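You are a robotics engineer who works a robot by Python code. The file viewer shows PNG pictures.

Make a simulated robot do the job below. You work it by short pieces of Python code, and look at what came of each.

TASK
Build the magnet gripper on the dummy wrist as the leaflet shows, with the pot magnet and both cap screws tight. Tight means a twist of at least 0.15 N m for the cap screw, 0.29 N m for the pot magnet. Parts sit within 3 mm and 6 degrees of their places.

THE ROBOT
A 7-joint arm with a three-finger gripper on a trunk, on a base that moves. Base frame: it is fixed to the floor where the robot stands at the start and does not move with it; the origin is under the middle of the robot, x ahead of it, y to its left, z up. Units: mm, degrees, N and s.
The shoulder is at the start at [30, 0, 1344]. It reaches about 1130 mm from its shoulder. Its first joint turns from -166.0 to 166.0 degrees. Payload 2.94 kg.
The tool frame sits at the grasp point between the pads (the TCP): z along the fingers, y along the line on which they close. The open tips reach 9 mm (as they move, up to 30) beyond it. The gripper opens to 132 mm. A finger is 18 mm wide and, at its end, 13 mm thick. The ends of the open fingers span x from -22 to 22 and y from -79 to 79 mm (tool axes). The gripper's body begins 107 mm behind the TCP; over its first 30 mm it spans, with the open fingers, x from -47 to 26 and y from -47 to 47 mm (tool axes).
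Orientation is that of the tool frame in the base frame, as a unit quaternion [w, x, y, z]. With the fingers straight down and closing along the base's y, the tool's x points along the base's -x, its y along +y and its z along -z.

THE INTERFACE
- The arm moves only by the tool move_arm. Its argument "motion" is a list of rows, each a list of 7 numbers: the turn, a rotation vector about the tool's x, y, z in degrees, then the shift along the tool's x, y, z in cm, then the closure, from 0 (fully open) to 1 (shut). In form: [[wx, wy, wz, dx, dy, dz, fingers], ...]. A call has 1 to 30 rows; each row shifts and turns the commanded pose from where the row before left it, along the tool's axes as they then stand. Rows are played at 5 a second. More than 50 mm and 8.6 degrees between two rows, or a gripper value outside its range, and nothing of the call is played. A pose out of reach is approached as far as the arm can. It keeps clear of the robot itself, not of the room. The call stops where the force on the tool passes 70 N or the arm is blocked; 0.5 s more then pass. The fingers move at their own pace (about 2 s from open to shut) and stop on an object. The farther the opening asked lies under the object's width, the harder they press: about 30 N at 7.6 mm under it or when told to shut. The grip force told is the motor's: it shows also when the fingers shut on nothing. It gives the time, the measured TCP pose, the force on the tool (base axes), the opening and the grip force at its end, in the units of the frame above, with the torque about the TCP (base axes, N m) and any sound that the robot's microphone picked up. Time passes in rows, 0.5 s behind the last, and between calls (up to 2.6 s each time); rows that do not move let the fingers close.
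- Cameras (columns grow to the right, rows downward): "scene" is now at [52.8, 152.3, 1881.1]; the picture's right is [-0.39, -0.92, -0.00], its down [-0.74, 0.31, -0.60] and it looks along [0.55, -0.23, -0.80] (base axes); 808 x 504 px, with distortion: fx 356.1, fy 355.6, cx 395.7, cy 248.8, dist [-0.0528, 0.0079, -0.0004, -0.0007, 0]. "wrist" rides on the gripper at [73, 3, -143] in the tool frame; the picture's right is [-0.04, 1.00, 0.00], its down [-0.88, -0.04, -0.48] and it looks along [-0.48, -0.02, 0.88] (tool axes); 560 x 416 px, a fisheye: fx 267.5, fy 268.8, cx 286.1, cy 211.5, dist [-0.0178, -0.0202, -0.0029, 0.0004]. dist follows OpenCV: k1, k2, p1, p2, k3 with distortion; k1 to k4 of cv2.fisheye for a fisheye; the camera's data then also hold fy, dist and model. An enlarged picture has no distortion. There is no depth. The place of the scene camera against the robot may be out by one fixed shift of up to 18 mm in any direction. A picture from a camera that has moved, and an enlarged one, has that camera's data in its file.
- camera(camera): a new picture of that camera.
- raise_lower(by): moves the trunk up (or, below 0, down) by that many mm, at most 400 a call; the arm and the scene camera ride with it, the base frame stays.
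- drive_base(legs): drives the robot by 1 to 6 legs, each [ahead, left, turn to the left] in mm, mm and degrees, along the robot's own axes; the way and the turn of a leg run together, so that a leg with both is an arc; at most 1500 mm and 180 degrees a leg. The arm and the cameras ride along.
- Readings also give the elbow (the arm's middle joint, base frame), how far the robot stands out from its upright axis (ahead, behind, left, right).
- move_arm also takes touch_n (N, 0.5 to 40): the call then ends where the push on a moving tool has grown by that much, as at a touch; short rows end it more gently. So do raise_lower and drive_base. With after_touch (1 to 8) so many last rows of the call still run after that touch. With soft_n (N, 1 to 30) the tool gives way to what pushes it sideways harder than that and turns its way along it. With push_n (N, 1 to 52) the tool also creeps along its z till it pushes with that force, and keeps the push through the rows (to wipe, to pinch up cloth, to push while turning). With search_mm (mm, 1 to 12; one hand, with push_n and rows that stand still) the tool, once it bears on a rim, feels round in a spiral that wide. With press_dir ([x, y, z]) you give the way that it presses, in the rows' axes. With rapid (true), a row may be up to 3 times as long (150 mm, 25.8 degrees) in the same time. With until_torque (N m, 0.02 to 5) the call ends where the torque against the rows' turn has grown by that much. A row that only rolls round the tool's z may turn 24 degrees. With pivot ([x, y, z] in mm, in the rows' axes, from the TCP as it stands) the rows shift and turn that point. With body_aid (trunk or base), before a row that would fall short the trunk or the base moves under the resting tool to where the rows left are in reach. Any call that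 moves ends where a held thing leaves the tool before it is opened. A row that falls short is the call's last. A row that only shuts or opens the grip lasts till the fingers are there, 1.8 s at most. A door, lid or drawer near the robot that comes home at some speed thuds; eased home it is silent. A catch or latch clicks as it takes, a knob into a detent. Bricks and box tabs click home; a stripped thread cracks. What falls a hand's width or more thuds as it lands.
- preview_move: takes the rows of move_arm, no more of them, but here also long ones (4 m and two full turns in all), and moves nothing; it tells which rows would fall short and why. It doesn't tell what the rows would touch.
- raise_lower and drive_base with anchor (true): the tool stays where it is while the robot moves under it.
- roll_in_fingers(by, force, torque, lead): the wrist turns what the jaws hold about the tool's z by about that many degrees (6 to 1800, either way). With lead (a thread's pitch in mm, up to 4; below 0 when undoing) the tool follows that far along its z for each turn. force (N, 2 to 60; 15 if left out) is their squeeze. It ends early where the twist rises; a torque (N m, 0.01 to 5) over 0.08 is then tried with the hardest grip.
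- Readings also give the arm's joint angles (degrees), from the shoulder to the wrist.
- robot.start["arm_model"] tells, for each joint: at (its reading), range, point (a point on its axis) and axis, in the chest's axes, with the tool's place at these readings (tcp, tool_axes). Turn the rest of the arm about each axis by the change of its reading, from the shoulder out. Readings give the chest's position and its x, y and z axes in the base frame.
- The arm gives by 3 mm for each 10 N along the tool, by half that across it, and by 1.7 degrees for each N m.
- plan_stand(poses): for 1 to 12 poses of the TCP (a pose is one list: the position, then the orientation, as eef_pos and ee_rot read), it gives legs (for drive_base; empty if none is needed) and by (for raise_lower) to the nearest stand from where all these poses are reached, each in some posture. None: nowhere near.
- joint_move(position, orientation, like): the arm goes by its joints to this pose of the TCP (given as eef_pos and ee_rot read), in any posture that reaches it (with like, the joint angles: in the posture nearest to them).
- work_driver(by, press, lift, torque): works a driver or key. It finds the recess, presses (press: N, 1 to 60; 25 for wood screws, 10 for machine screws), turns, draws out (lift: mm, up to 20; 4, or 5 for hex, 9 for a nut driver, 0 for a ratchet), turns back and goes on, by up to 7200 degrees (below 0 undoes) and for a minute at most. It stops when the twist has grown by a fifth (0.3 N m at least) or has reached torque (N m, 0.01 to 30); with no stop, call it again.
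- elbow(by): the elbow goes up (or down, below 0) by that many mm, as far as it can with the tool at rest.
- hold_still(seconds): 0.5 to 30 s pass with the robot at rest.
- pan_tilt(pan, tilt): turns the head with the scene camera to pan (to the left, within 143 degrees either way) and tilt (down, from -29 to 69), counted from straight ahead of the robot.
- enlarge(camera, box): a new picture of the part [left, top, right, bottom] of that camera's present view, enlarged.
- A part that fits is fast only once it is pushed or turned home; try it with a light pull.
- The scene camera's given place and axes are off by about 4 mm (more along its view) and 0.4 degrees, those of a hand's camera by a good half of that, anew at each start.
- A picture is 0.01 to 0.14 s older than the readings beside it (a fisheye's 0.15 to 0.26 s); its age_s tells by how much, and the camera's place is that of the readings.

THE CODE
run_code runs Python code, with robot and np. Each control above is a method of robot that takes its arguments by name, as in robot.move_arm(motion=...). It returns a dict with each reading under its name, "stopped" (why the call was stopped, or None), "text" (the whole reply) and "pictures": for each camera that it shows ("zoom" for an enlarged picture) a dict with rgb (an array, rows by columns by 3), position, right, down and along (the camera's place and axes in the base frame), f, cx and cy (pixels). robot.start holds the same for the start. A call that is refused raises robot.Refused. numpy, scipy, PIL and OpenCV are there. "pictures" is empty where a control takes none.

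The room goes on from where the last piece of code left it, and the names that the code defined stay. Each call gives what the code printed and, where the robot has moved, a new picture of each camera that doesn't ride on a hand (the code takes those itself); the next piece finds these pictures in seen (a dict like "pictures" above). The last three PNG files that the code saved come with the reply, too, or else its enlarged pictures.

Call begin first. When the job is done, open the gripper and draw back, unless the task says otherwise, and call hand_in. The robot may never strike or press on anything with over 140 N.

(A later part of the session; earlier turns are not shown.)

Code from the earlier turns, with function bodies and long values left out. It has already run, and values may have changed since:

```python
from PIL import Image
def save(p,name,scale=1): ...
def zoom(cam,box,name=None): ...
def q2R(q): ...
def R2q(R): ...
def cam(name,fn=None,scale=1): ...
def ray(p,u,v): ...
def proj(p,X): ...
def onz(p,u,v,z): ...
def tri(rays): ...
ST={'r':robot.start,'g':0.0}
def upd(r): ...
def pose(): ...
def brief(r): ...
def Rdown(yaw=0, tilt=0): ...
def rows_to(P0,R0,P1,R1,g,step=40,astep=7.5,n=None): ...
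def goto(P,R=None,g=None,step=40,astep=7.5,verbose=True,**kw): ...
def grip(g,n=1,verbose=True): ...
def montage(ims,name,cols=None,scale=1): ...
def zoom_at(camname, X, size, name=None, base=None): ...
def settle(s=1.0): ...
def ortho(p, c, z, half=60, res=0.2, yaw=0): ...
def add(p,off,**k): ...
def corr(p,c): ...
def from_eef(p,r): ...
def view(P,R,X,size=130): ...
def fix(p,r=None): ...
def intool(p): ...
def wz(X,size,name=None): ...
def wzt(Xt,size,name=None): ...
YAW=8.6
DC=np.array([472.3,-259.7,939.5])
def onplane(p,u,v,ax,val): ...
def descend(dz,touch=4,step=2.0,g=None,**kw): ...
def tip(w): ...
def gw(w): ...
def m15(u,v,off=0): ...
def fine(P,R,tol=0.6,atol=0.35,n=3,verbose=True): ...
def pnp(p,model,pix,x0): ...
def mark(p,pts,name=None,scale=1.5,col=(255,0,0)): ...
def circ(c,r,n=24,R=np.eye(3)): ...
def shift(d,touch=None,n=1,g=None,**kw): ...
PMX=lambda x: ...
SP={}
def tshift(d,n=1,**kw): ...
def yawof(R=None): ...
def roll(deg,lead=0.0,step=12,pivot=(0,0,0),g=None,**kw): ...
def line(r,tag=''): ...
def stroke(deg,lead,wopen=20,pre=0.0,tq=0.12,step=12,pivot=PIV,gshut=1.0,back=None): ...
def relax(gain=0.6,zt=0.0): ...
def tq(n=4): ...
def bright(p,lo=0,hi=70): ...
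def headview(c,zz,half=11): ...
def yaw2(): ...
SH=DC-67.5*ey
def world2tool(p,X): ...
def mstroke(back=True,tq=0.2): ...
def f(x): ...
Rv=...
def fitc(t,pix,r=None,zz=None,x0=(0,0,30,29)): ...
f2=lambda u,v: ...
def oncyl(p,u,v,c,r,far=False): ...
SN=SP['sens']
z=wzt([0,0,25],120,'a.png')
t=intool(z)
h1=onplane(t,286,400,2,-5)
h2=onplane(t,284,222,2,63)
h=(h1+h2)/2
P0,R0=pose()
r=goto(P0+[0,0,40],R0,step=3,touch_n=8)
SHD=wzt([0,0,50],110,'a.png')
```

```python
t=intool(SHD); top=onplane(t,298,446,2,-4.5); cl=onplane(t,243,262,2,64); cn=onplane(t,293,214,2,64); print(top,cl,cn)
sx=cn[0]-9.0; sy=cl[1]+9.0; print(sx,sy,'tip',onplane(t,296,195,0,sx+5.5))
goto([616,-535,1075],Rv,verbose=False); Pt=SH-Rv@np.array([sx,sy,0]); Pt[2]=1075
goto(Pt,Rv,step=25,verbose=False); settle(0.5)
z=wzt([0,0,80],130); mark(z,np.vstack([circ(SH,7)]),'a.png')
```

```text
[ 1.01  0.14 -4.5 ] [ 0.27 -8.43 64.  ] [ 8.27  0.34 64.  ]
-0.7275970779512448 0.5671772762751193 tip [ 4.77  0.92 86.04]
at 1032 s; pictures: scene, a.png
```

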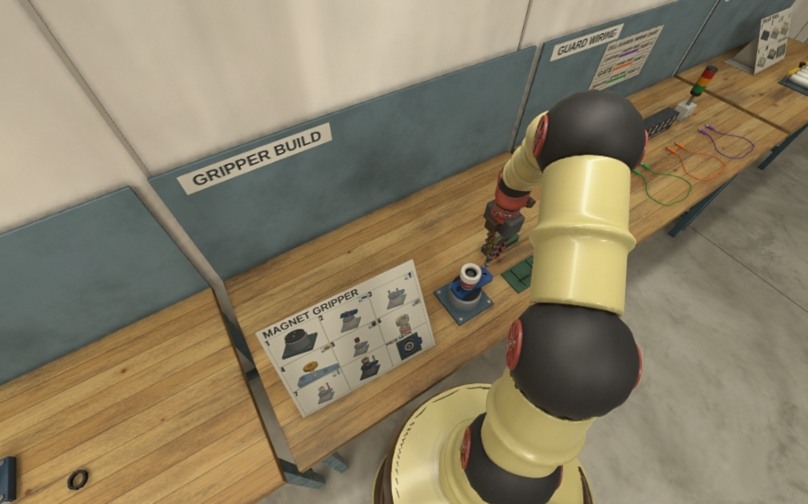

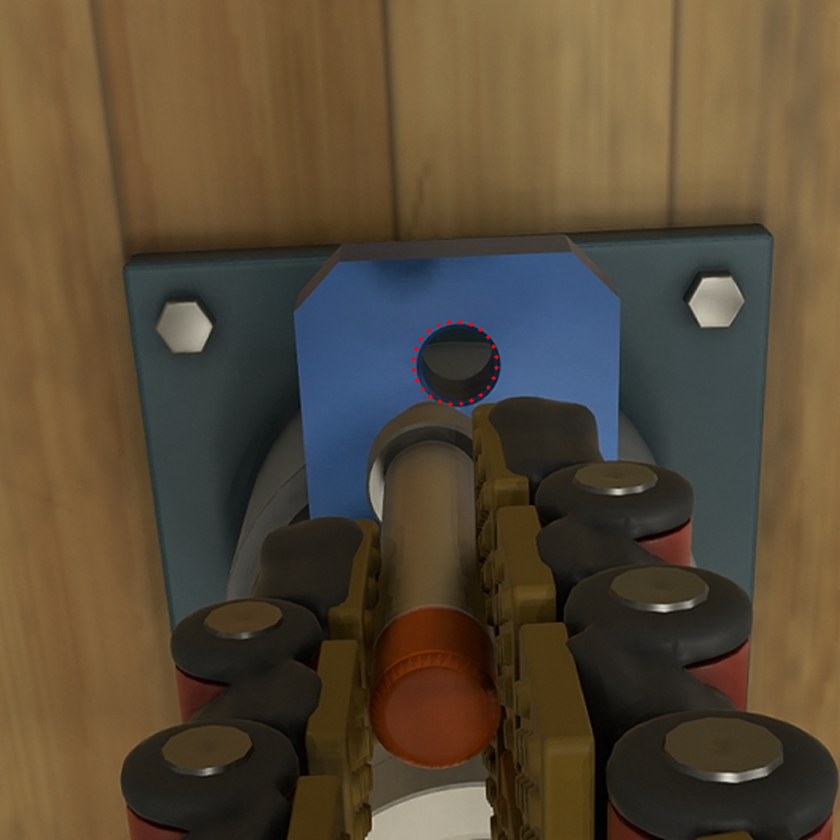

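```python
t=intool(z); P0,R0=pose(); print(P0,ST['r']['ee_rot']); h=onplane(t,*m15(458,365),2,P0[2]-955); print(h)
Pt[2]=1047; goto(Pt,Rv,step=6,touch_n=3); fine(Pt,Rv,n=2)
z=wzt([0,0,75],80); mark(z,np.vstack([circ(SH,7)]),'a.png'); zoom('scene',[465,245,505,285],'b.png')
```

```text
[ 486.3 -324.5 1073.8] [-0.002, 0.757, -0.653, 0.0]
[  0.79   5.29 118.8 ]
t 1033.5 pos [ 482.6 -328.5 1047.4] q [0.003, 0.76, -0.649, -0.001] F [0.2, -0.2, -0.3] T [0.01, 0.0, 0.03] w 11.9 ff 29.5 stop None
at [ 484.8 -327.1 1045.7] err [ 1.74 -0.02 -1.3 ] aerr [ 0.39  0.27 -0.16] F [0.14, 0.14, -0.57]
at 1037 s; pictures: scene, a.png, b.png
```

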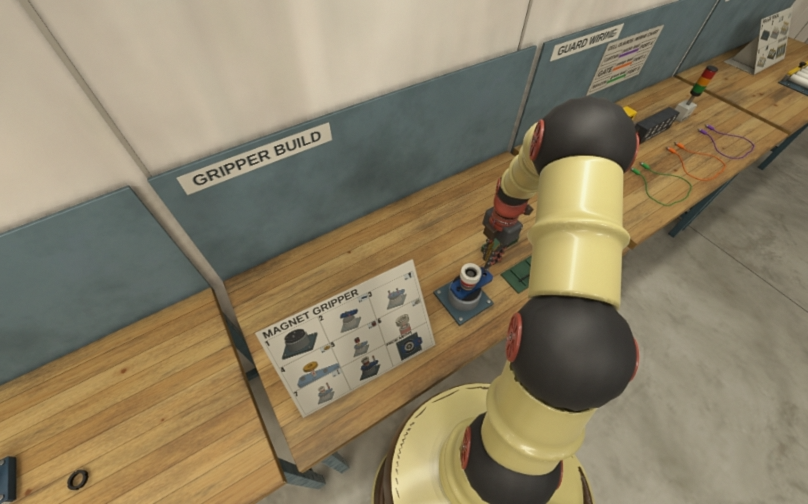

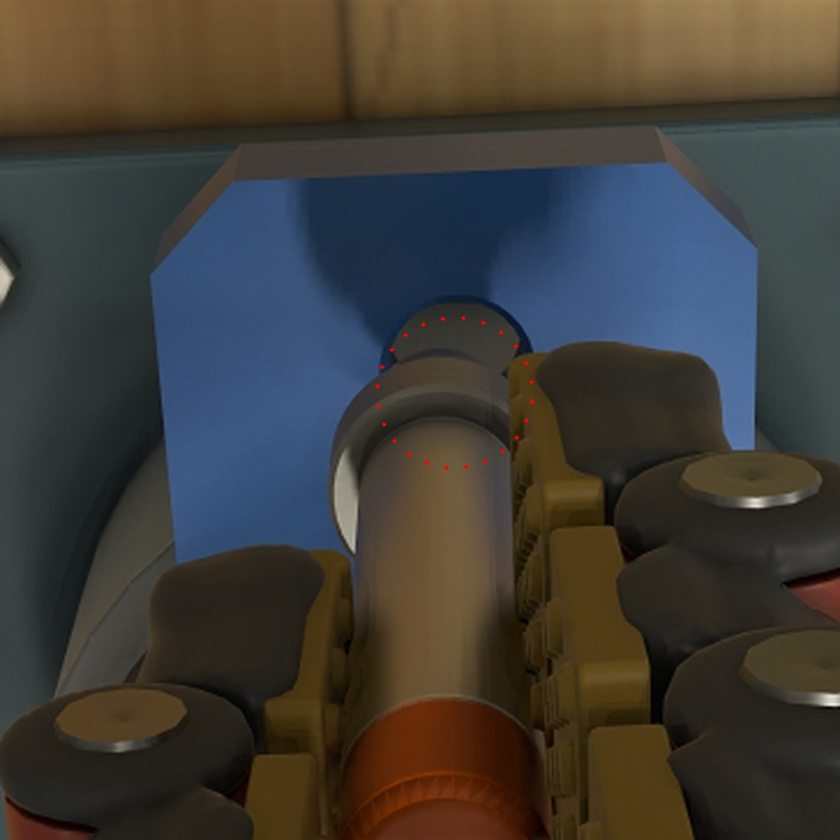

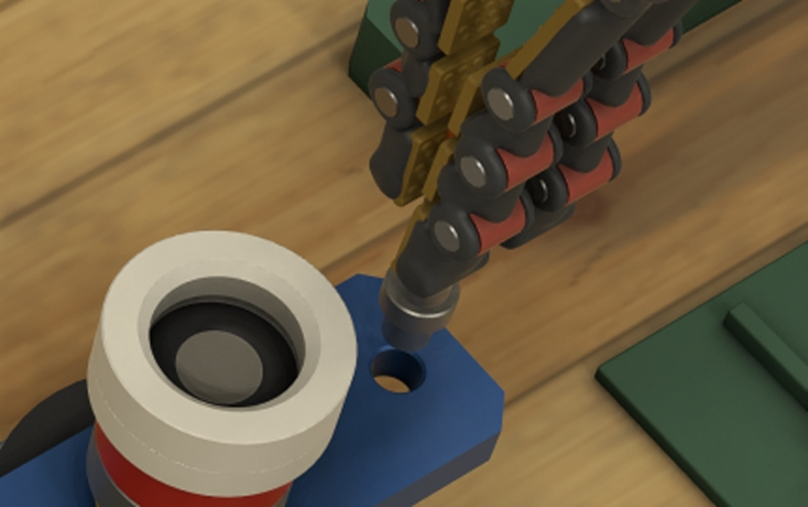

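```python
t=intool(z); P0,R0=pose(); h=onplane(t,*m15(457,371),2,P0[2]-955); print(h,onplane(t,*m15(443,349),2,81.5))
tshift([h[0]-0.3,h[1]-0.8,4],n=2); settle(0.8)
z=wzt([0,0,75],80); mark(z,np.vstack([circ(SH,7)]),'a.png'); zoom('scene',[465,245,505,285],'b.png')
```

```text
[ 1.27  2.18 90.7 ] [ 6.14  1.02 81.5 ]
t 1037.9 pos [ 483.9 -327.4 1042.9] q [-0.001, 0.757, -0.653, -0.004] F [1.1, 0.3, -0.9] T [-0.01, 0.03, 0.02] w 11.9 ff 30.1 stop None
at 1039 s; pictures: scene, a.png, b.png
```

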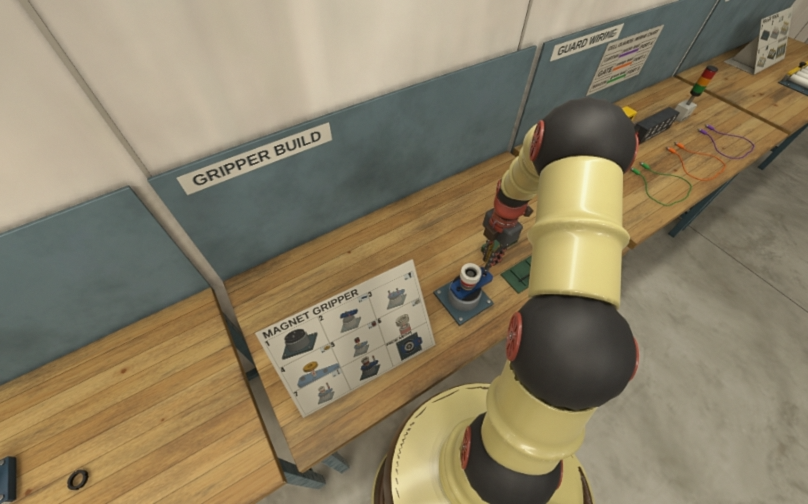

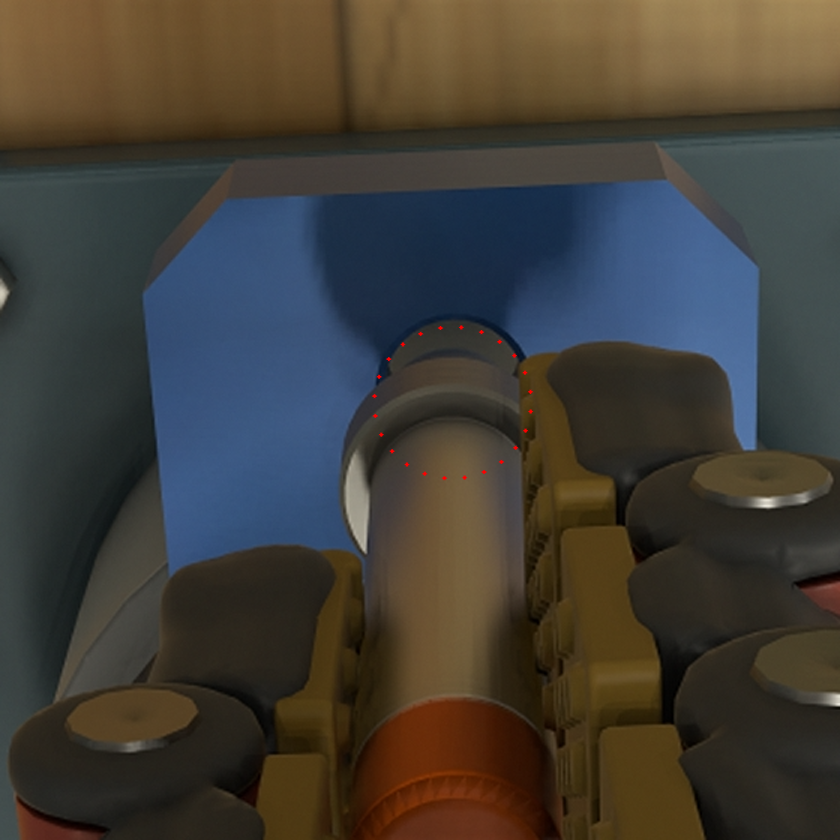

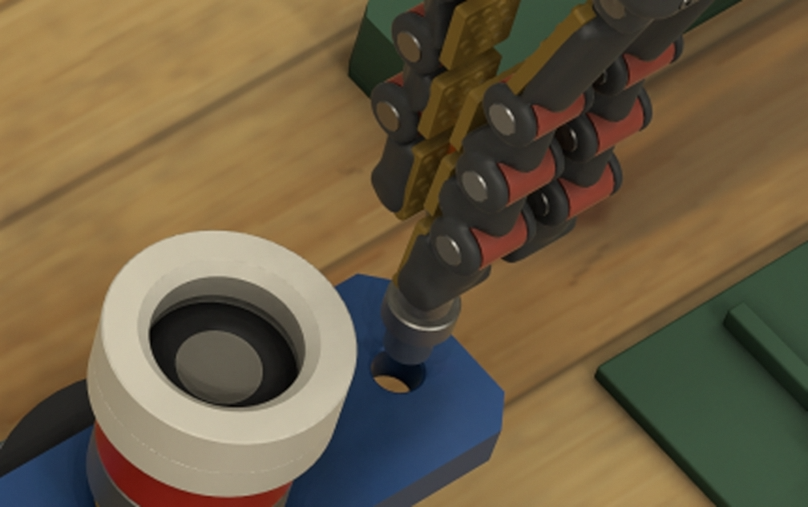

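```python
r=descend(24,touch=4,step=0.8); line(settle(0.6))
z=wzt([0,0,60],90,'a.png'); zoom('scene',[465,245,505,285],'b.png')
```

```text
t 1045.2 pos [ 483.4 -327.1 1020.5] q [-0.002, 0.756, -0.654, -0.005] F [-1.9, 3.1, -0.3] T [0.07, -0.01, -0.04] w 11.6 ff 30.3 stop stopped in row 30: the force on the tool changed by as much as was asked; the commanded pose now lies on the row's line, as far along as the tool got
 t 1045.8 P [ 483.4 -327.1 1020.5] yaw 98.3 F [-1.22, 2.3, 0.32] T [0.04, 0.0, -0.06] w 11.6 ff 30.3
at 1046 s; pictures: scene, a.png, b.png
```

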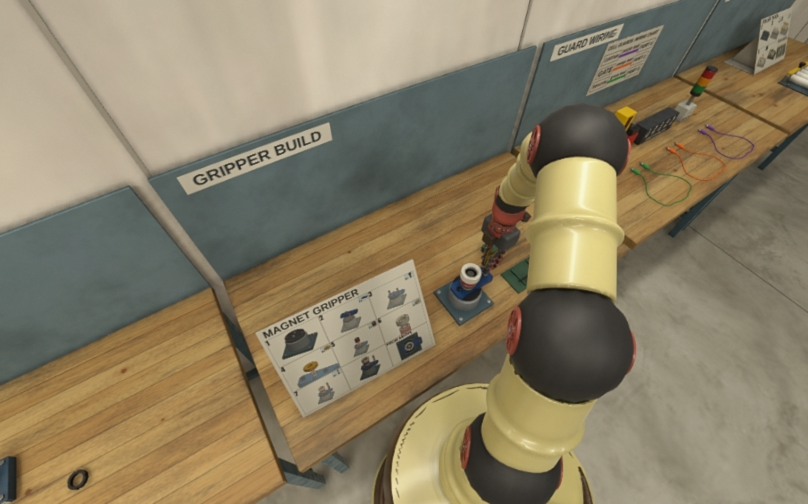

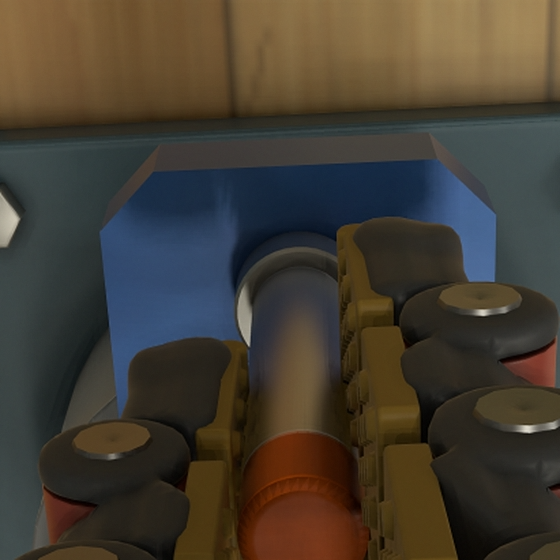

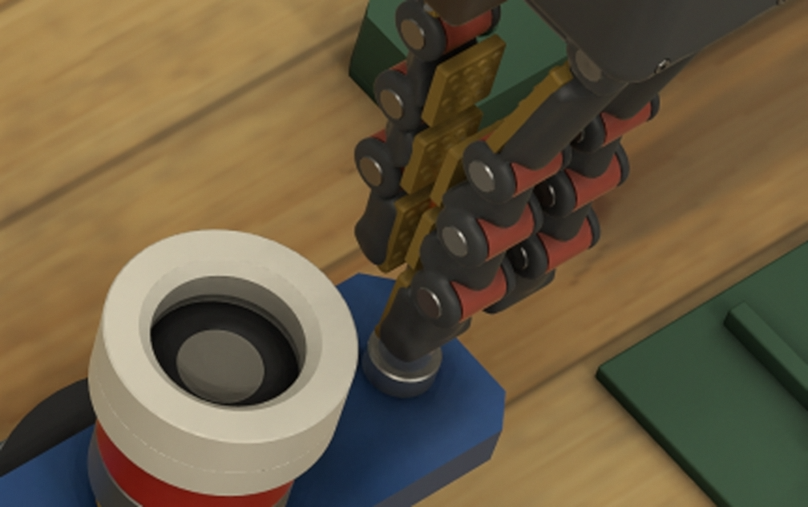

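```python
shift([-0.2,0.4,0])
r=upd(robot.move_arm(motion=[[0,0,0,0,0,0,ST['g']]]*12,push_n=15)); print(r['text'])
z1=wzt([0,0,60],90); zoom('scene',[470,258,500,284],'b.png')
for i in range(3): print(relax(0.8))
line(settle(0.5))
for i in range(3):
    tshift([0,0,-0.7]); line(settle(0.6),'pull')
    if ST['r']['mean force'][2]<-3: break
z2=wzt([0,0,60],90); montage([z1,z2],'a.png',2,1.5)
```

```text
t 1046.2 pos [ 483.1 -326.6 1020.5] q [-0.001, 0.756, -0.654, -0.004] F [-2.1, 1.7, -0.8] T [0.04, 0.01, -0.01] w 11.6 ff 30.1 stop None
time_s: 1048.8
eef_pos: [483.3, -326.7, 1020.4]
ee_rot: [-0.001, 0.756, -0.654, -0.004]
force: [-5.3, 3.9, 16.5]
mean force: [-4.73, 3.58, 13.51]
torque: [0.07, 0.12, -0.03]
grip_width: 11.6
finger_force: 29.4
joint angles: [36.0, 22.2, 40.8, 84.7, 0.5, 32.8, -134.8]
elbow: [278.3, -177.8, 1614.8]
joints allow a turn about the tool's z of: [300.0, -30.0]
trunk travel left (down, up): [-410.0, 130.0]
robot x, y, heading: [5.0, -2.6, -0.1]
stands out: [551.0, 270.0, 273.0, 423.0]
chest position: [2.2, -0.5, 1345.7]
chest axes: [[1.0, 0.0, -0.002], [0.0, 1.0, 0.0003], [0.002, -0.0003, 1.0]]
head pan, tilt: [-22.8, 53.3]
[-5.08  3.92 16.04]
[-3.68  2.98  6.77]
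[-1.97  1.31  4.36]
 t 1052.0 P [ 482.4 -326.9 1021.6] yaw 98.4 F [-0.83, -0.99, 2.27] T [-0.06, -0.02, -0.01] w 11.6 ff 30.5  
t 1052.3 pos [ 482.4 -326.9 1021.6] q [-0.001, 0.758, -0.653, -0.002] F [0.7, -4.3, -0.5] T [-0.04, -0.09, 0.01] w 11.6 ff 30.6 stop None
pull t 1052.9 P [ 482.4 -326.9 1021.6] yaw 98.5 F [1.1, -2.89, -0.3] T [-0.08, -0.06, 0.0] w 11.6 ff 30.1  
t 1053.2 pos [ 482.4 -326.9 1021.6] q [-0.001, 0.758, -0.653, -0.002] F [0.1, -3.4, -4.0] T [-0.08, -0.08, 0.0] w 11.6 ff 30.2 stop None
pull t 1053.8 P [ 482.4 -326.9 1021.6] yaw 98.5 F [1.66, -3.59, -2.68] T [-0.12, -0.08, -0.03] w 11.6 ff 29.9  
t 1054.2 pos [ 482.4 -326.9 1021.6] q [-0.001, 0.758, -0.653, -0.002] F [1.9, -3.6, -5.0] T [-0.07, -0.11, 0.02] w 11.6 ff 30.0 stop None
pull t 1054.8 P [ 482.4 -326.9 1021.6] yaw 98.5 F [2.08, -3.5, -5.16] T [-0.07, -0.11, -0.02] w 11.6 ff 30.3
at 1055 s; pictures: scene, b.png, a.png
```

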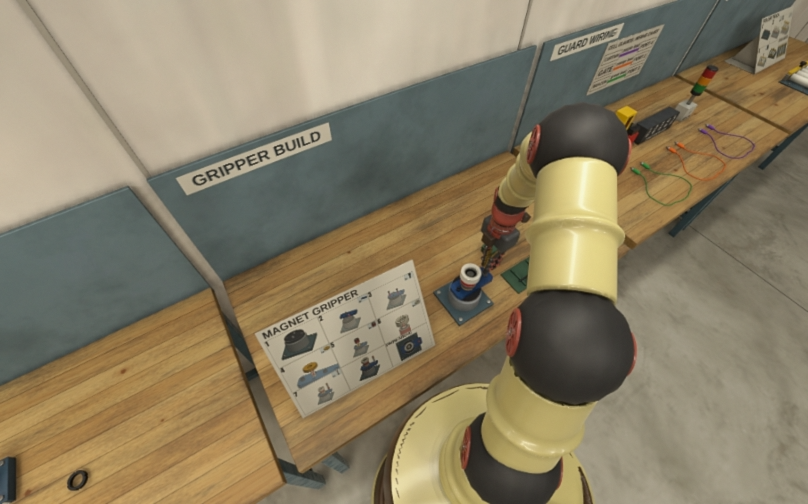

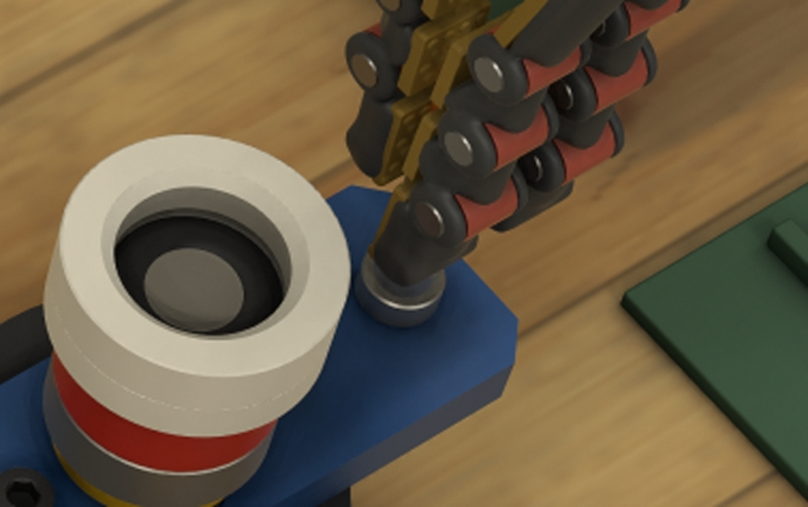

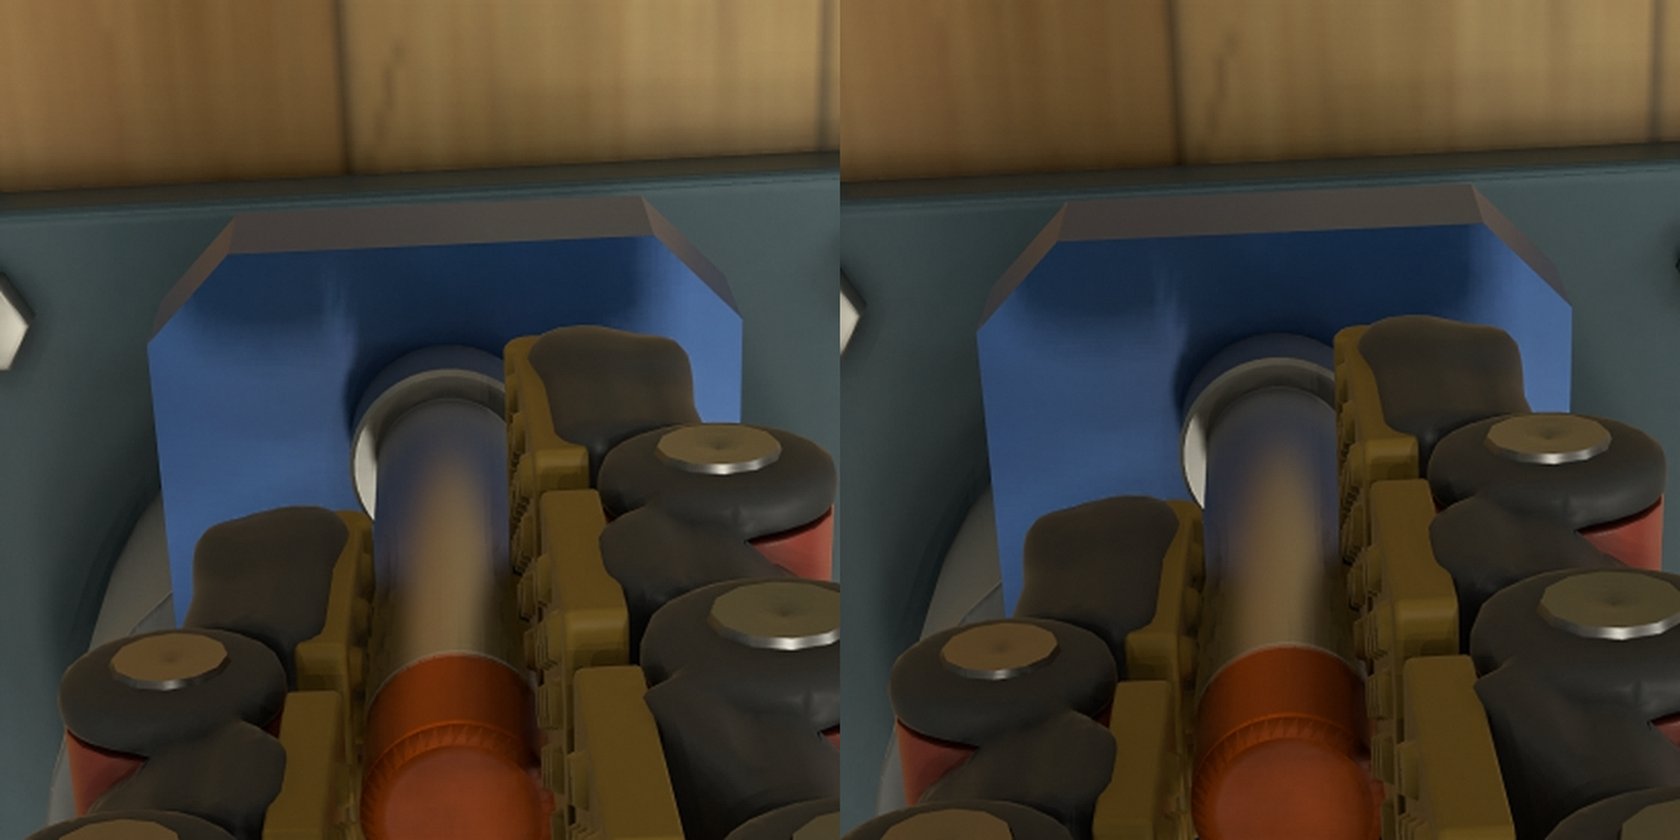

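```python
r=upd(robot.move_arm(motion=[[0,0,0,0,0,0,ST['g']]]*10,push_n=15)); line(r)
relax(0.8); relax(0.8); line(settle(0.5))
grip(gw(32),2); P0,R0=pose(); goto(P0+[0,0,75],R0,step=8,verbose=False)
# side view from the far side, camera looking back toward the robot
Rq=Rdown(YAW+180-360,20)
goto([600,-300,1100],Rdown(-20),g=0.0,verbose=False); goto([640,-270,1090],Rdown(-171.4),verbose=False)
Pq=np.array([640,-252,985.]); P0,R0=pose()
print(robot.preview_move(motion=rows_to(P0,R0,Pq,Rq,0.0,n=6))['text'])
r=goto(Pq,Rq,step=20,touch_n=5); settle(1)
F1=wz(DC+[0,-15,45],130,'a.png'); w=cam('wrist','b.png',1.3); print(F1['position'])
```

```text
t 1057.0 P [ 482.5 -327.  1021.5] yaw 98.4 F [-2.27, -0.26, 14.09] T [0.02, 0.03, 0.01] w 11.0 ff 30.0  
 t 1059.2 P [ 482.4 -326.9 1021.5] yaw 98.5 F [1.32, -2.68, 3.87] T [-0.03, -0.02, -0.02] w 11.0 ff 29.9  
t 1060.8 pos [ 482.3 -327.2 1021.7] q [-0.002, 0.757, -0.653, -0.004] F [-0.2, -0.2, 0.3] T [-0.02, 0.01, 0.02] w 32.0 ff 0.1 stop None
every row is in reach
t 1076.3 pos [ 637.9 -253.4  986. ] q [0.011, 0.982, 0.074, -0.174] F [0.5, 0.1, -0.4] T [-0.01, 0.02, -0.01] w 131.4 ff 0.0 stop None
[ 756.16 -236.82 1094.71]
at 1077 s; pictures: scene, a.png, b.png
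```

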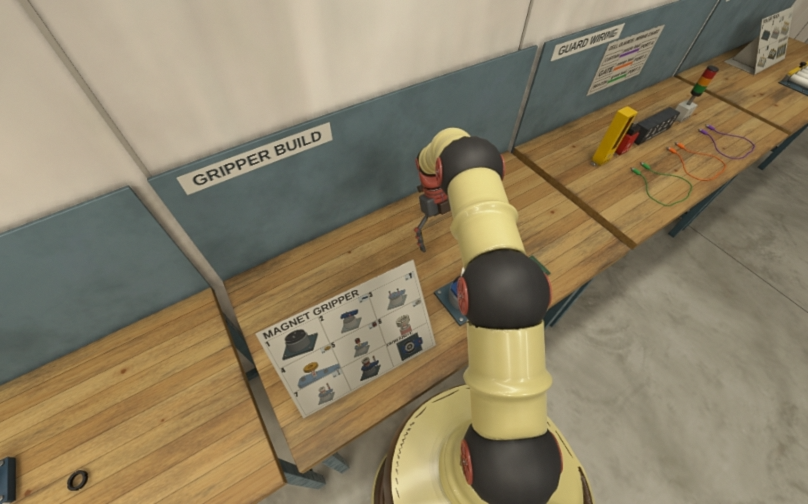

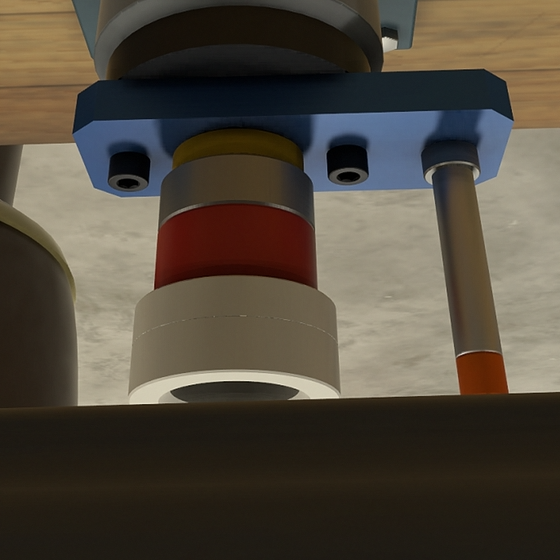

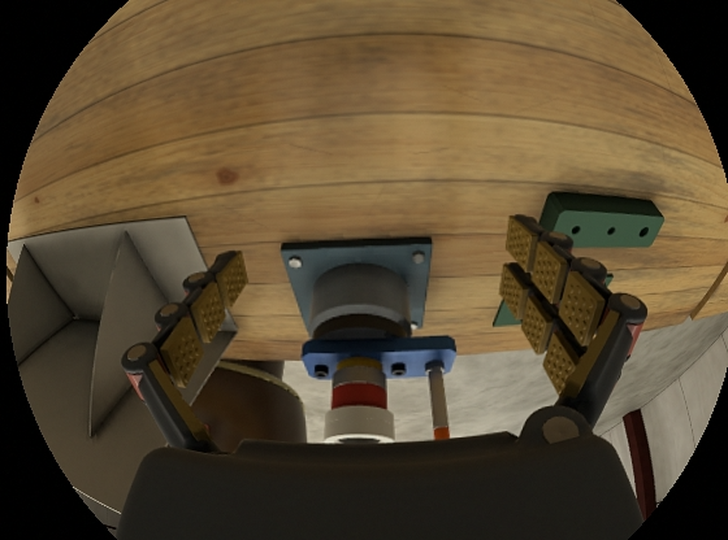

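```python
a=wz(DC+[0,15,22],60); b=wz(DC+[0,-50,22],60)
montage([a['rgb'][::-1,::-1],b['rgb'][::-1,::-1]],'a.png',2,1.5)
goto([640,-270,1110],Rdown(-171.4),verbose=False); goto([600,-280,1130],Rdown(-80),verbose=False); goto([548,-262,1130],Rdown(YAW),verbose=False); settle(1)
F2=wz(DC+[0,-15,45],160); 
r=goto([520,-480,1160],Rdown(YAW),g=0.0); settle(1)
s=zoom('scene',[425,225,555,330],'c.png')
Image.fromarray(F2['rgb'][::-1,::-1]).resize((840,840)).save('b.png')
```

```text
t 1087.7 pos [ 519.2 -478.8 1158.7] q [-0.002, -0.075, 0.997, 0.0] F [-0.1, -0.3, -0.1] T [-0.01, 0.01, -0.02] w 131.4 ff 0.0 stop None
at 1089 s; pictures: scene, a.png, c.png, b.png
```

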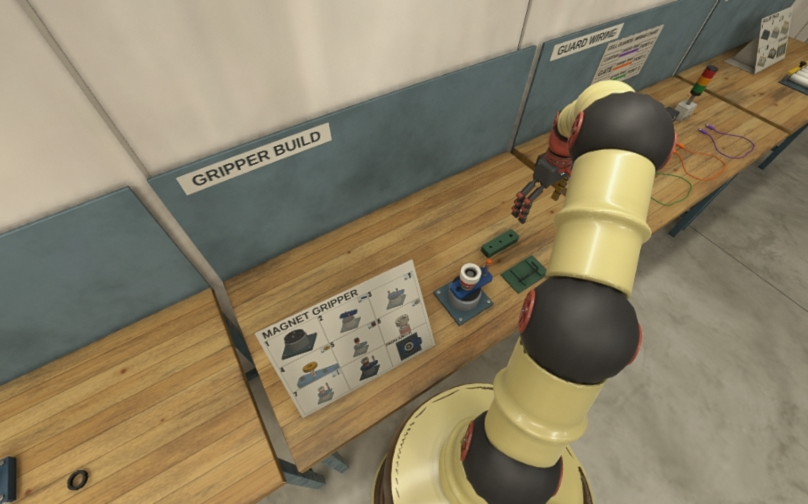

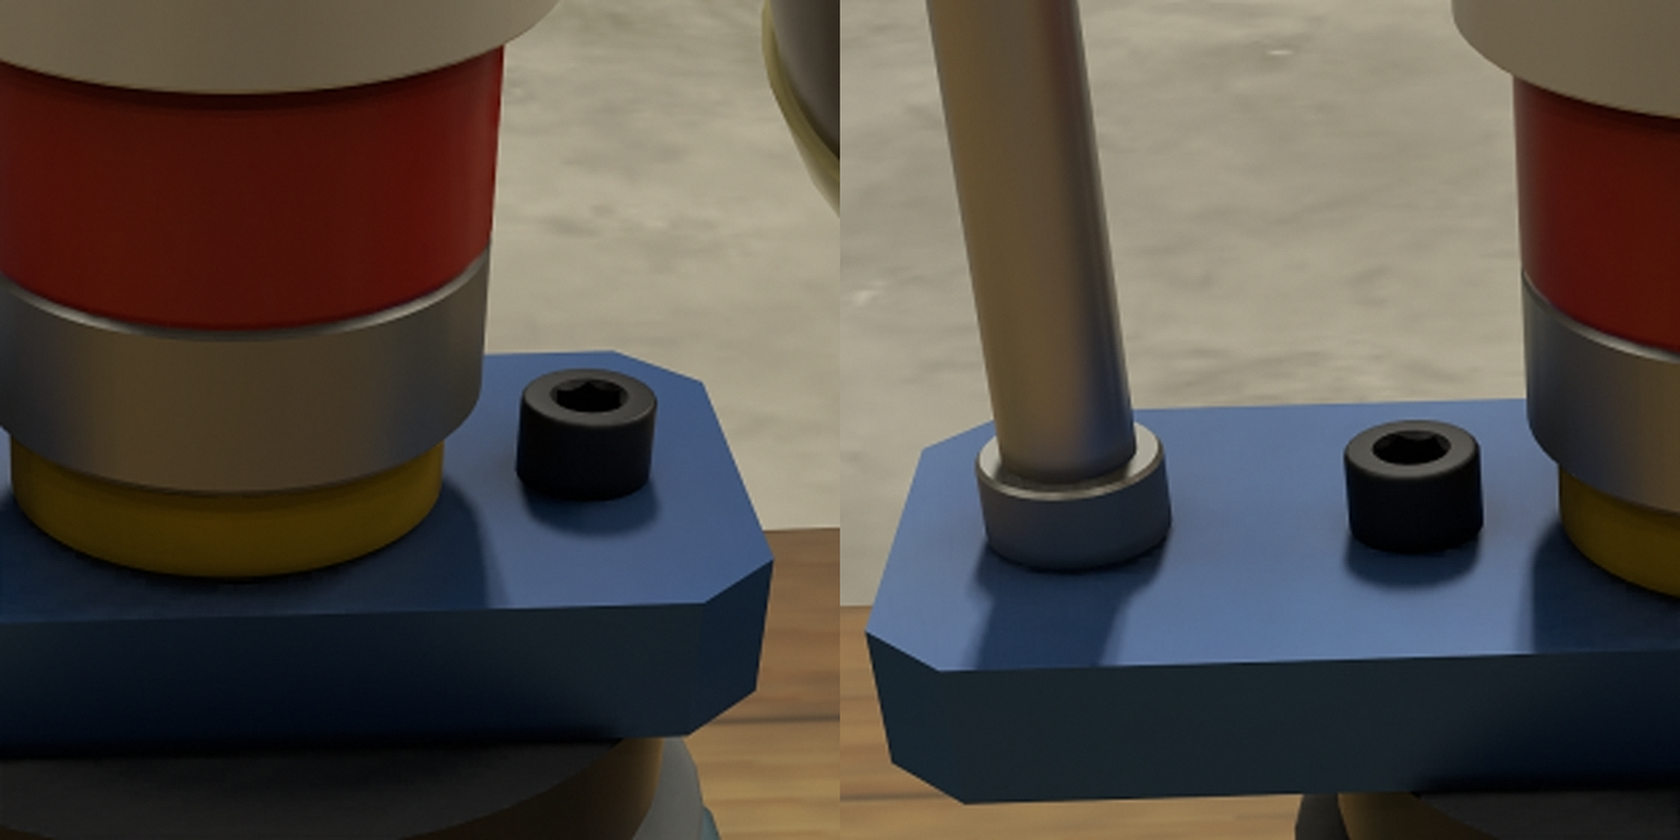

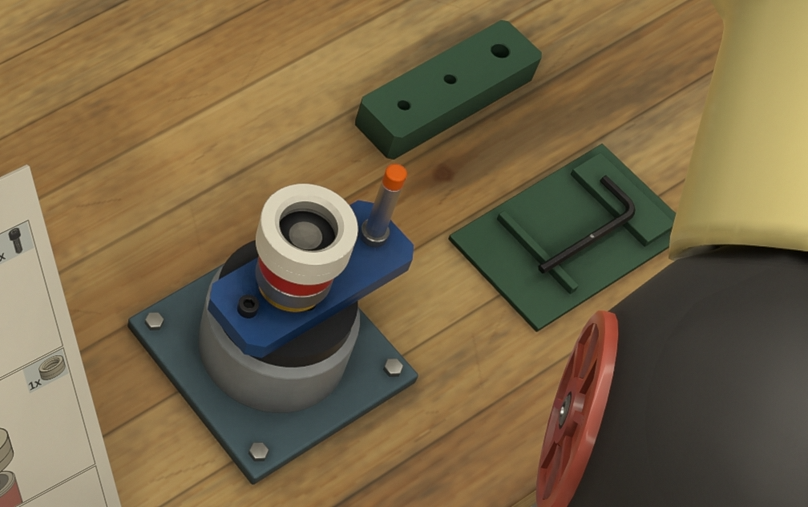

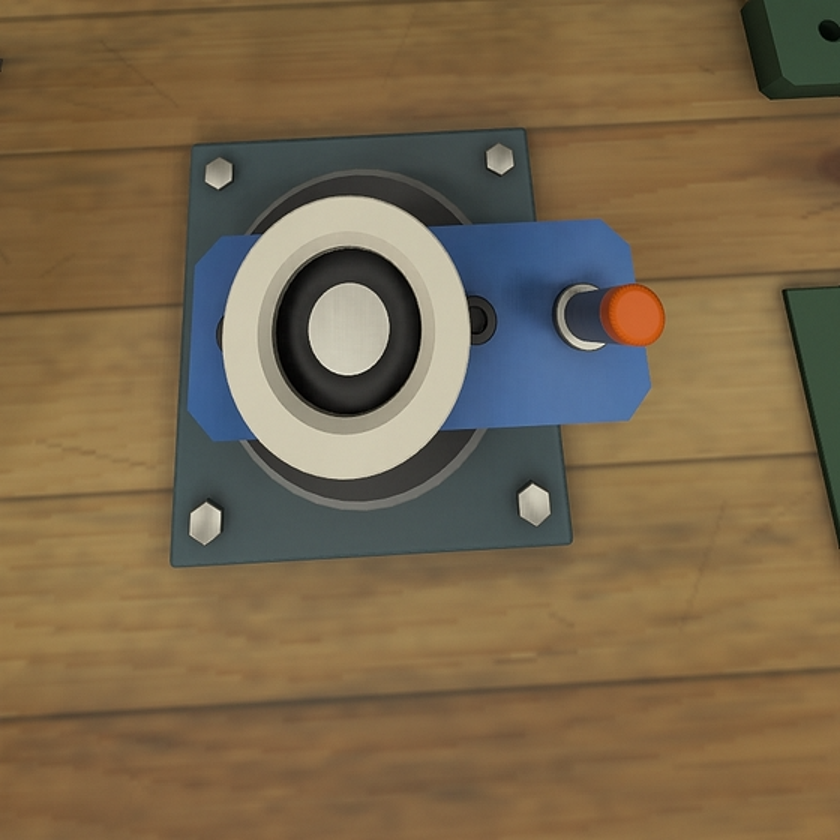

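Request:
hand_in()

```text
Handed in.
```

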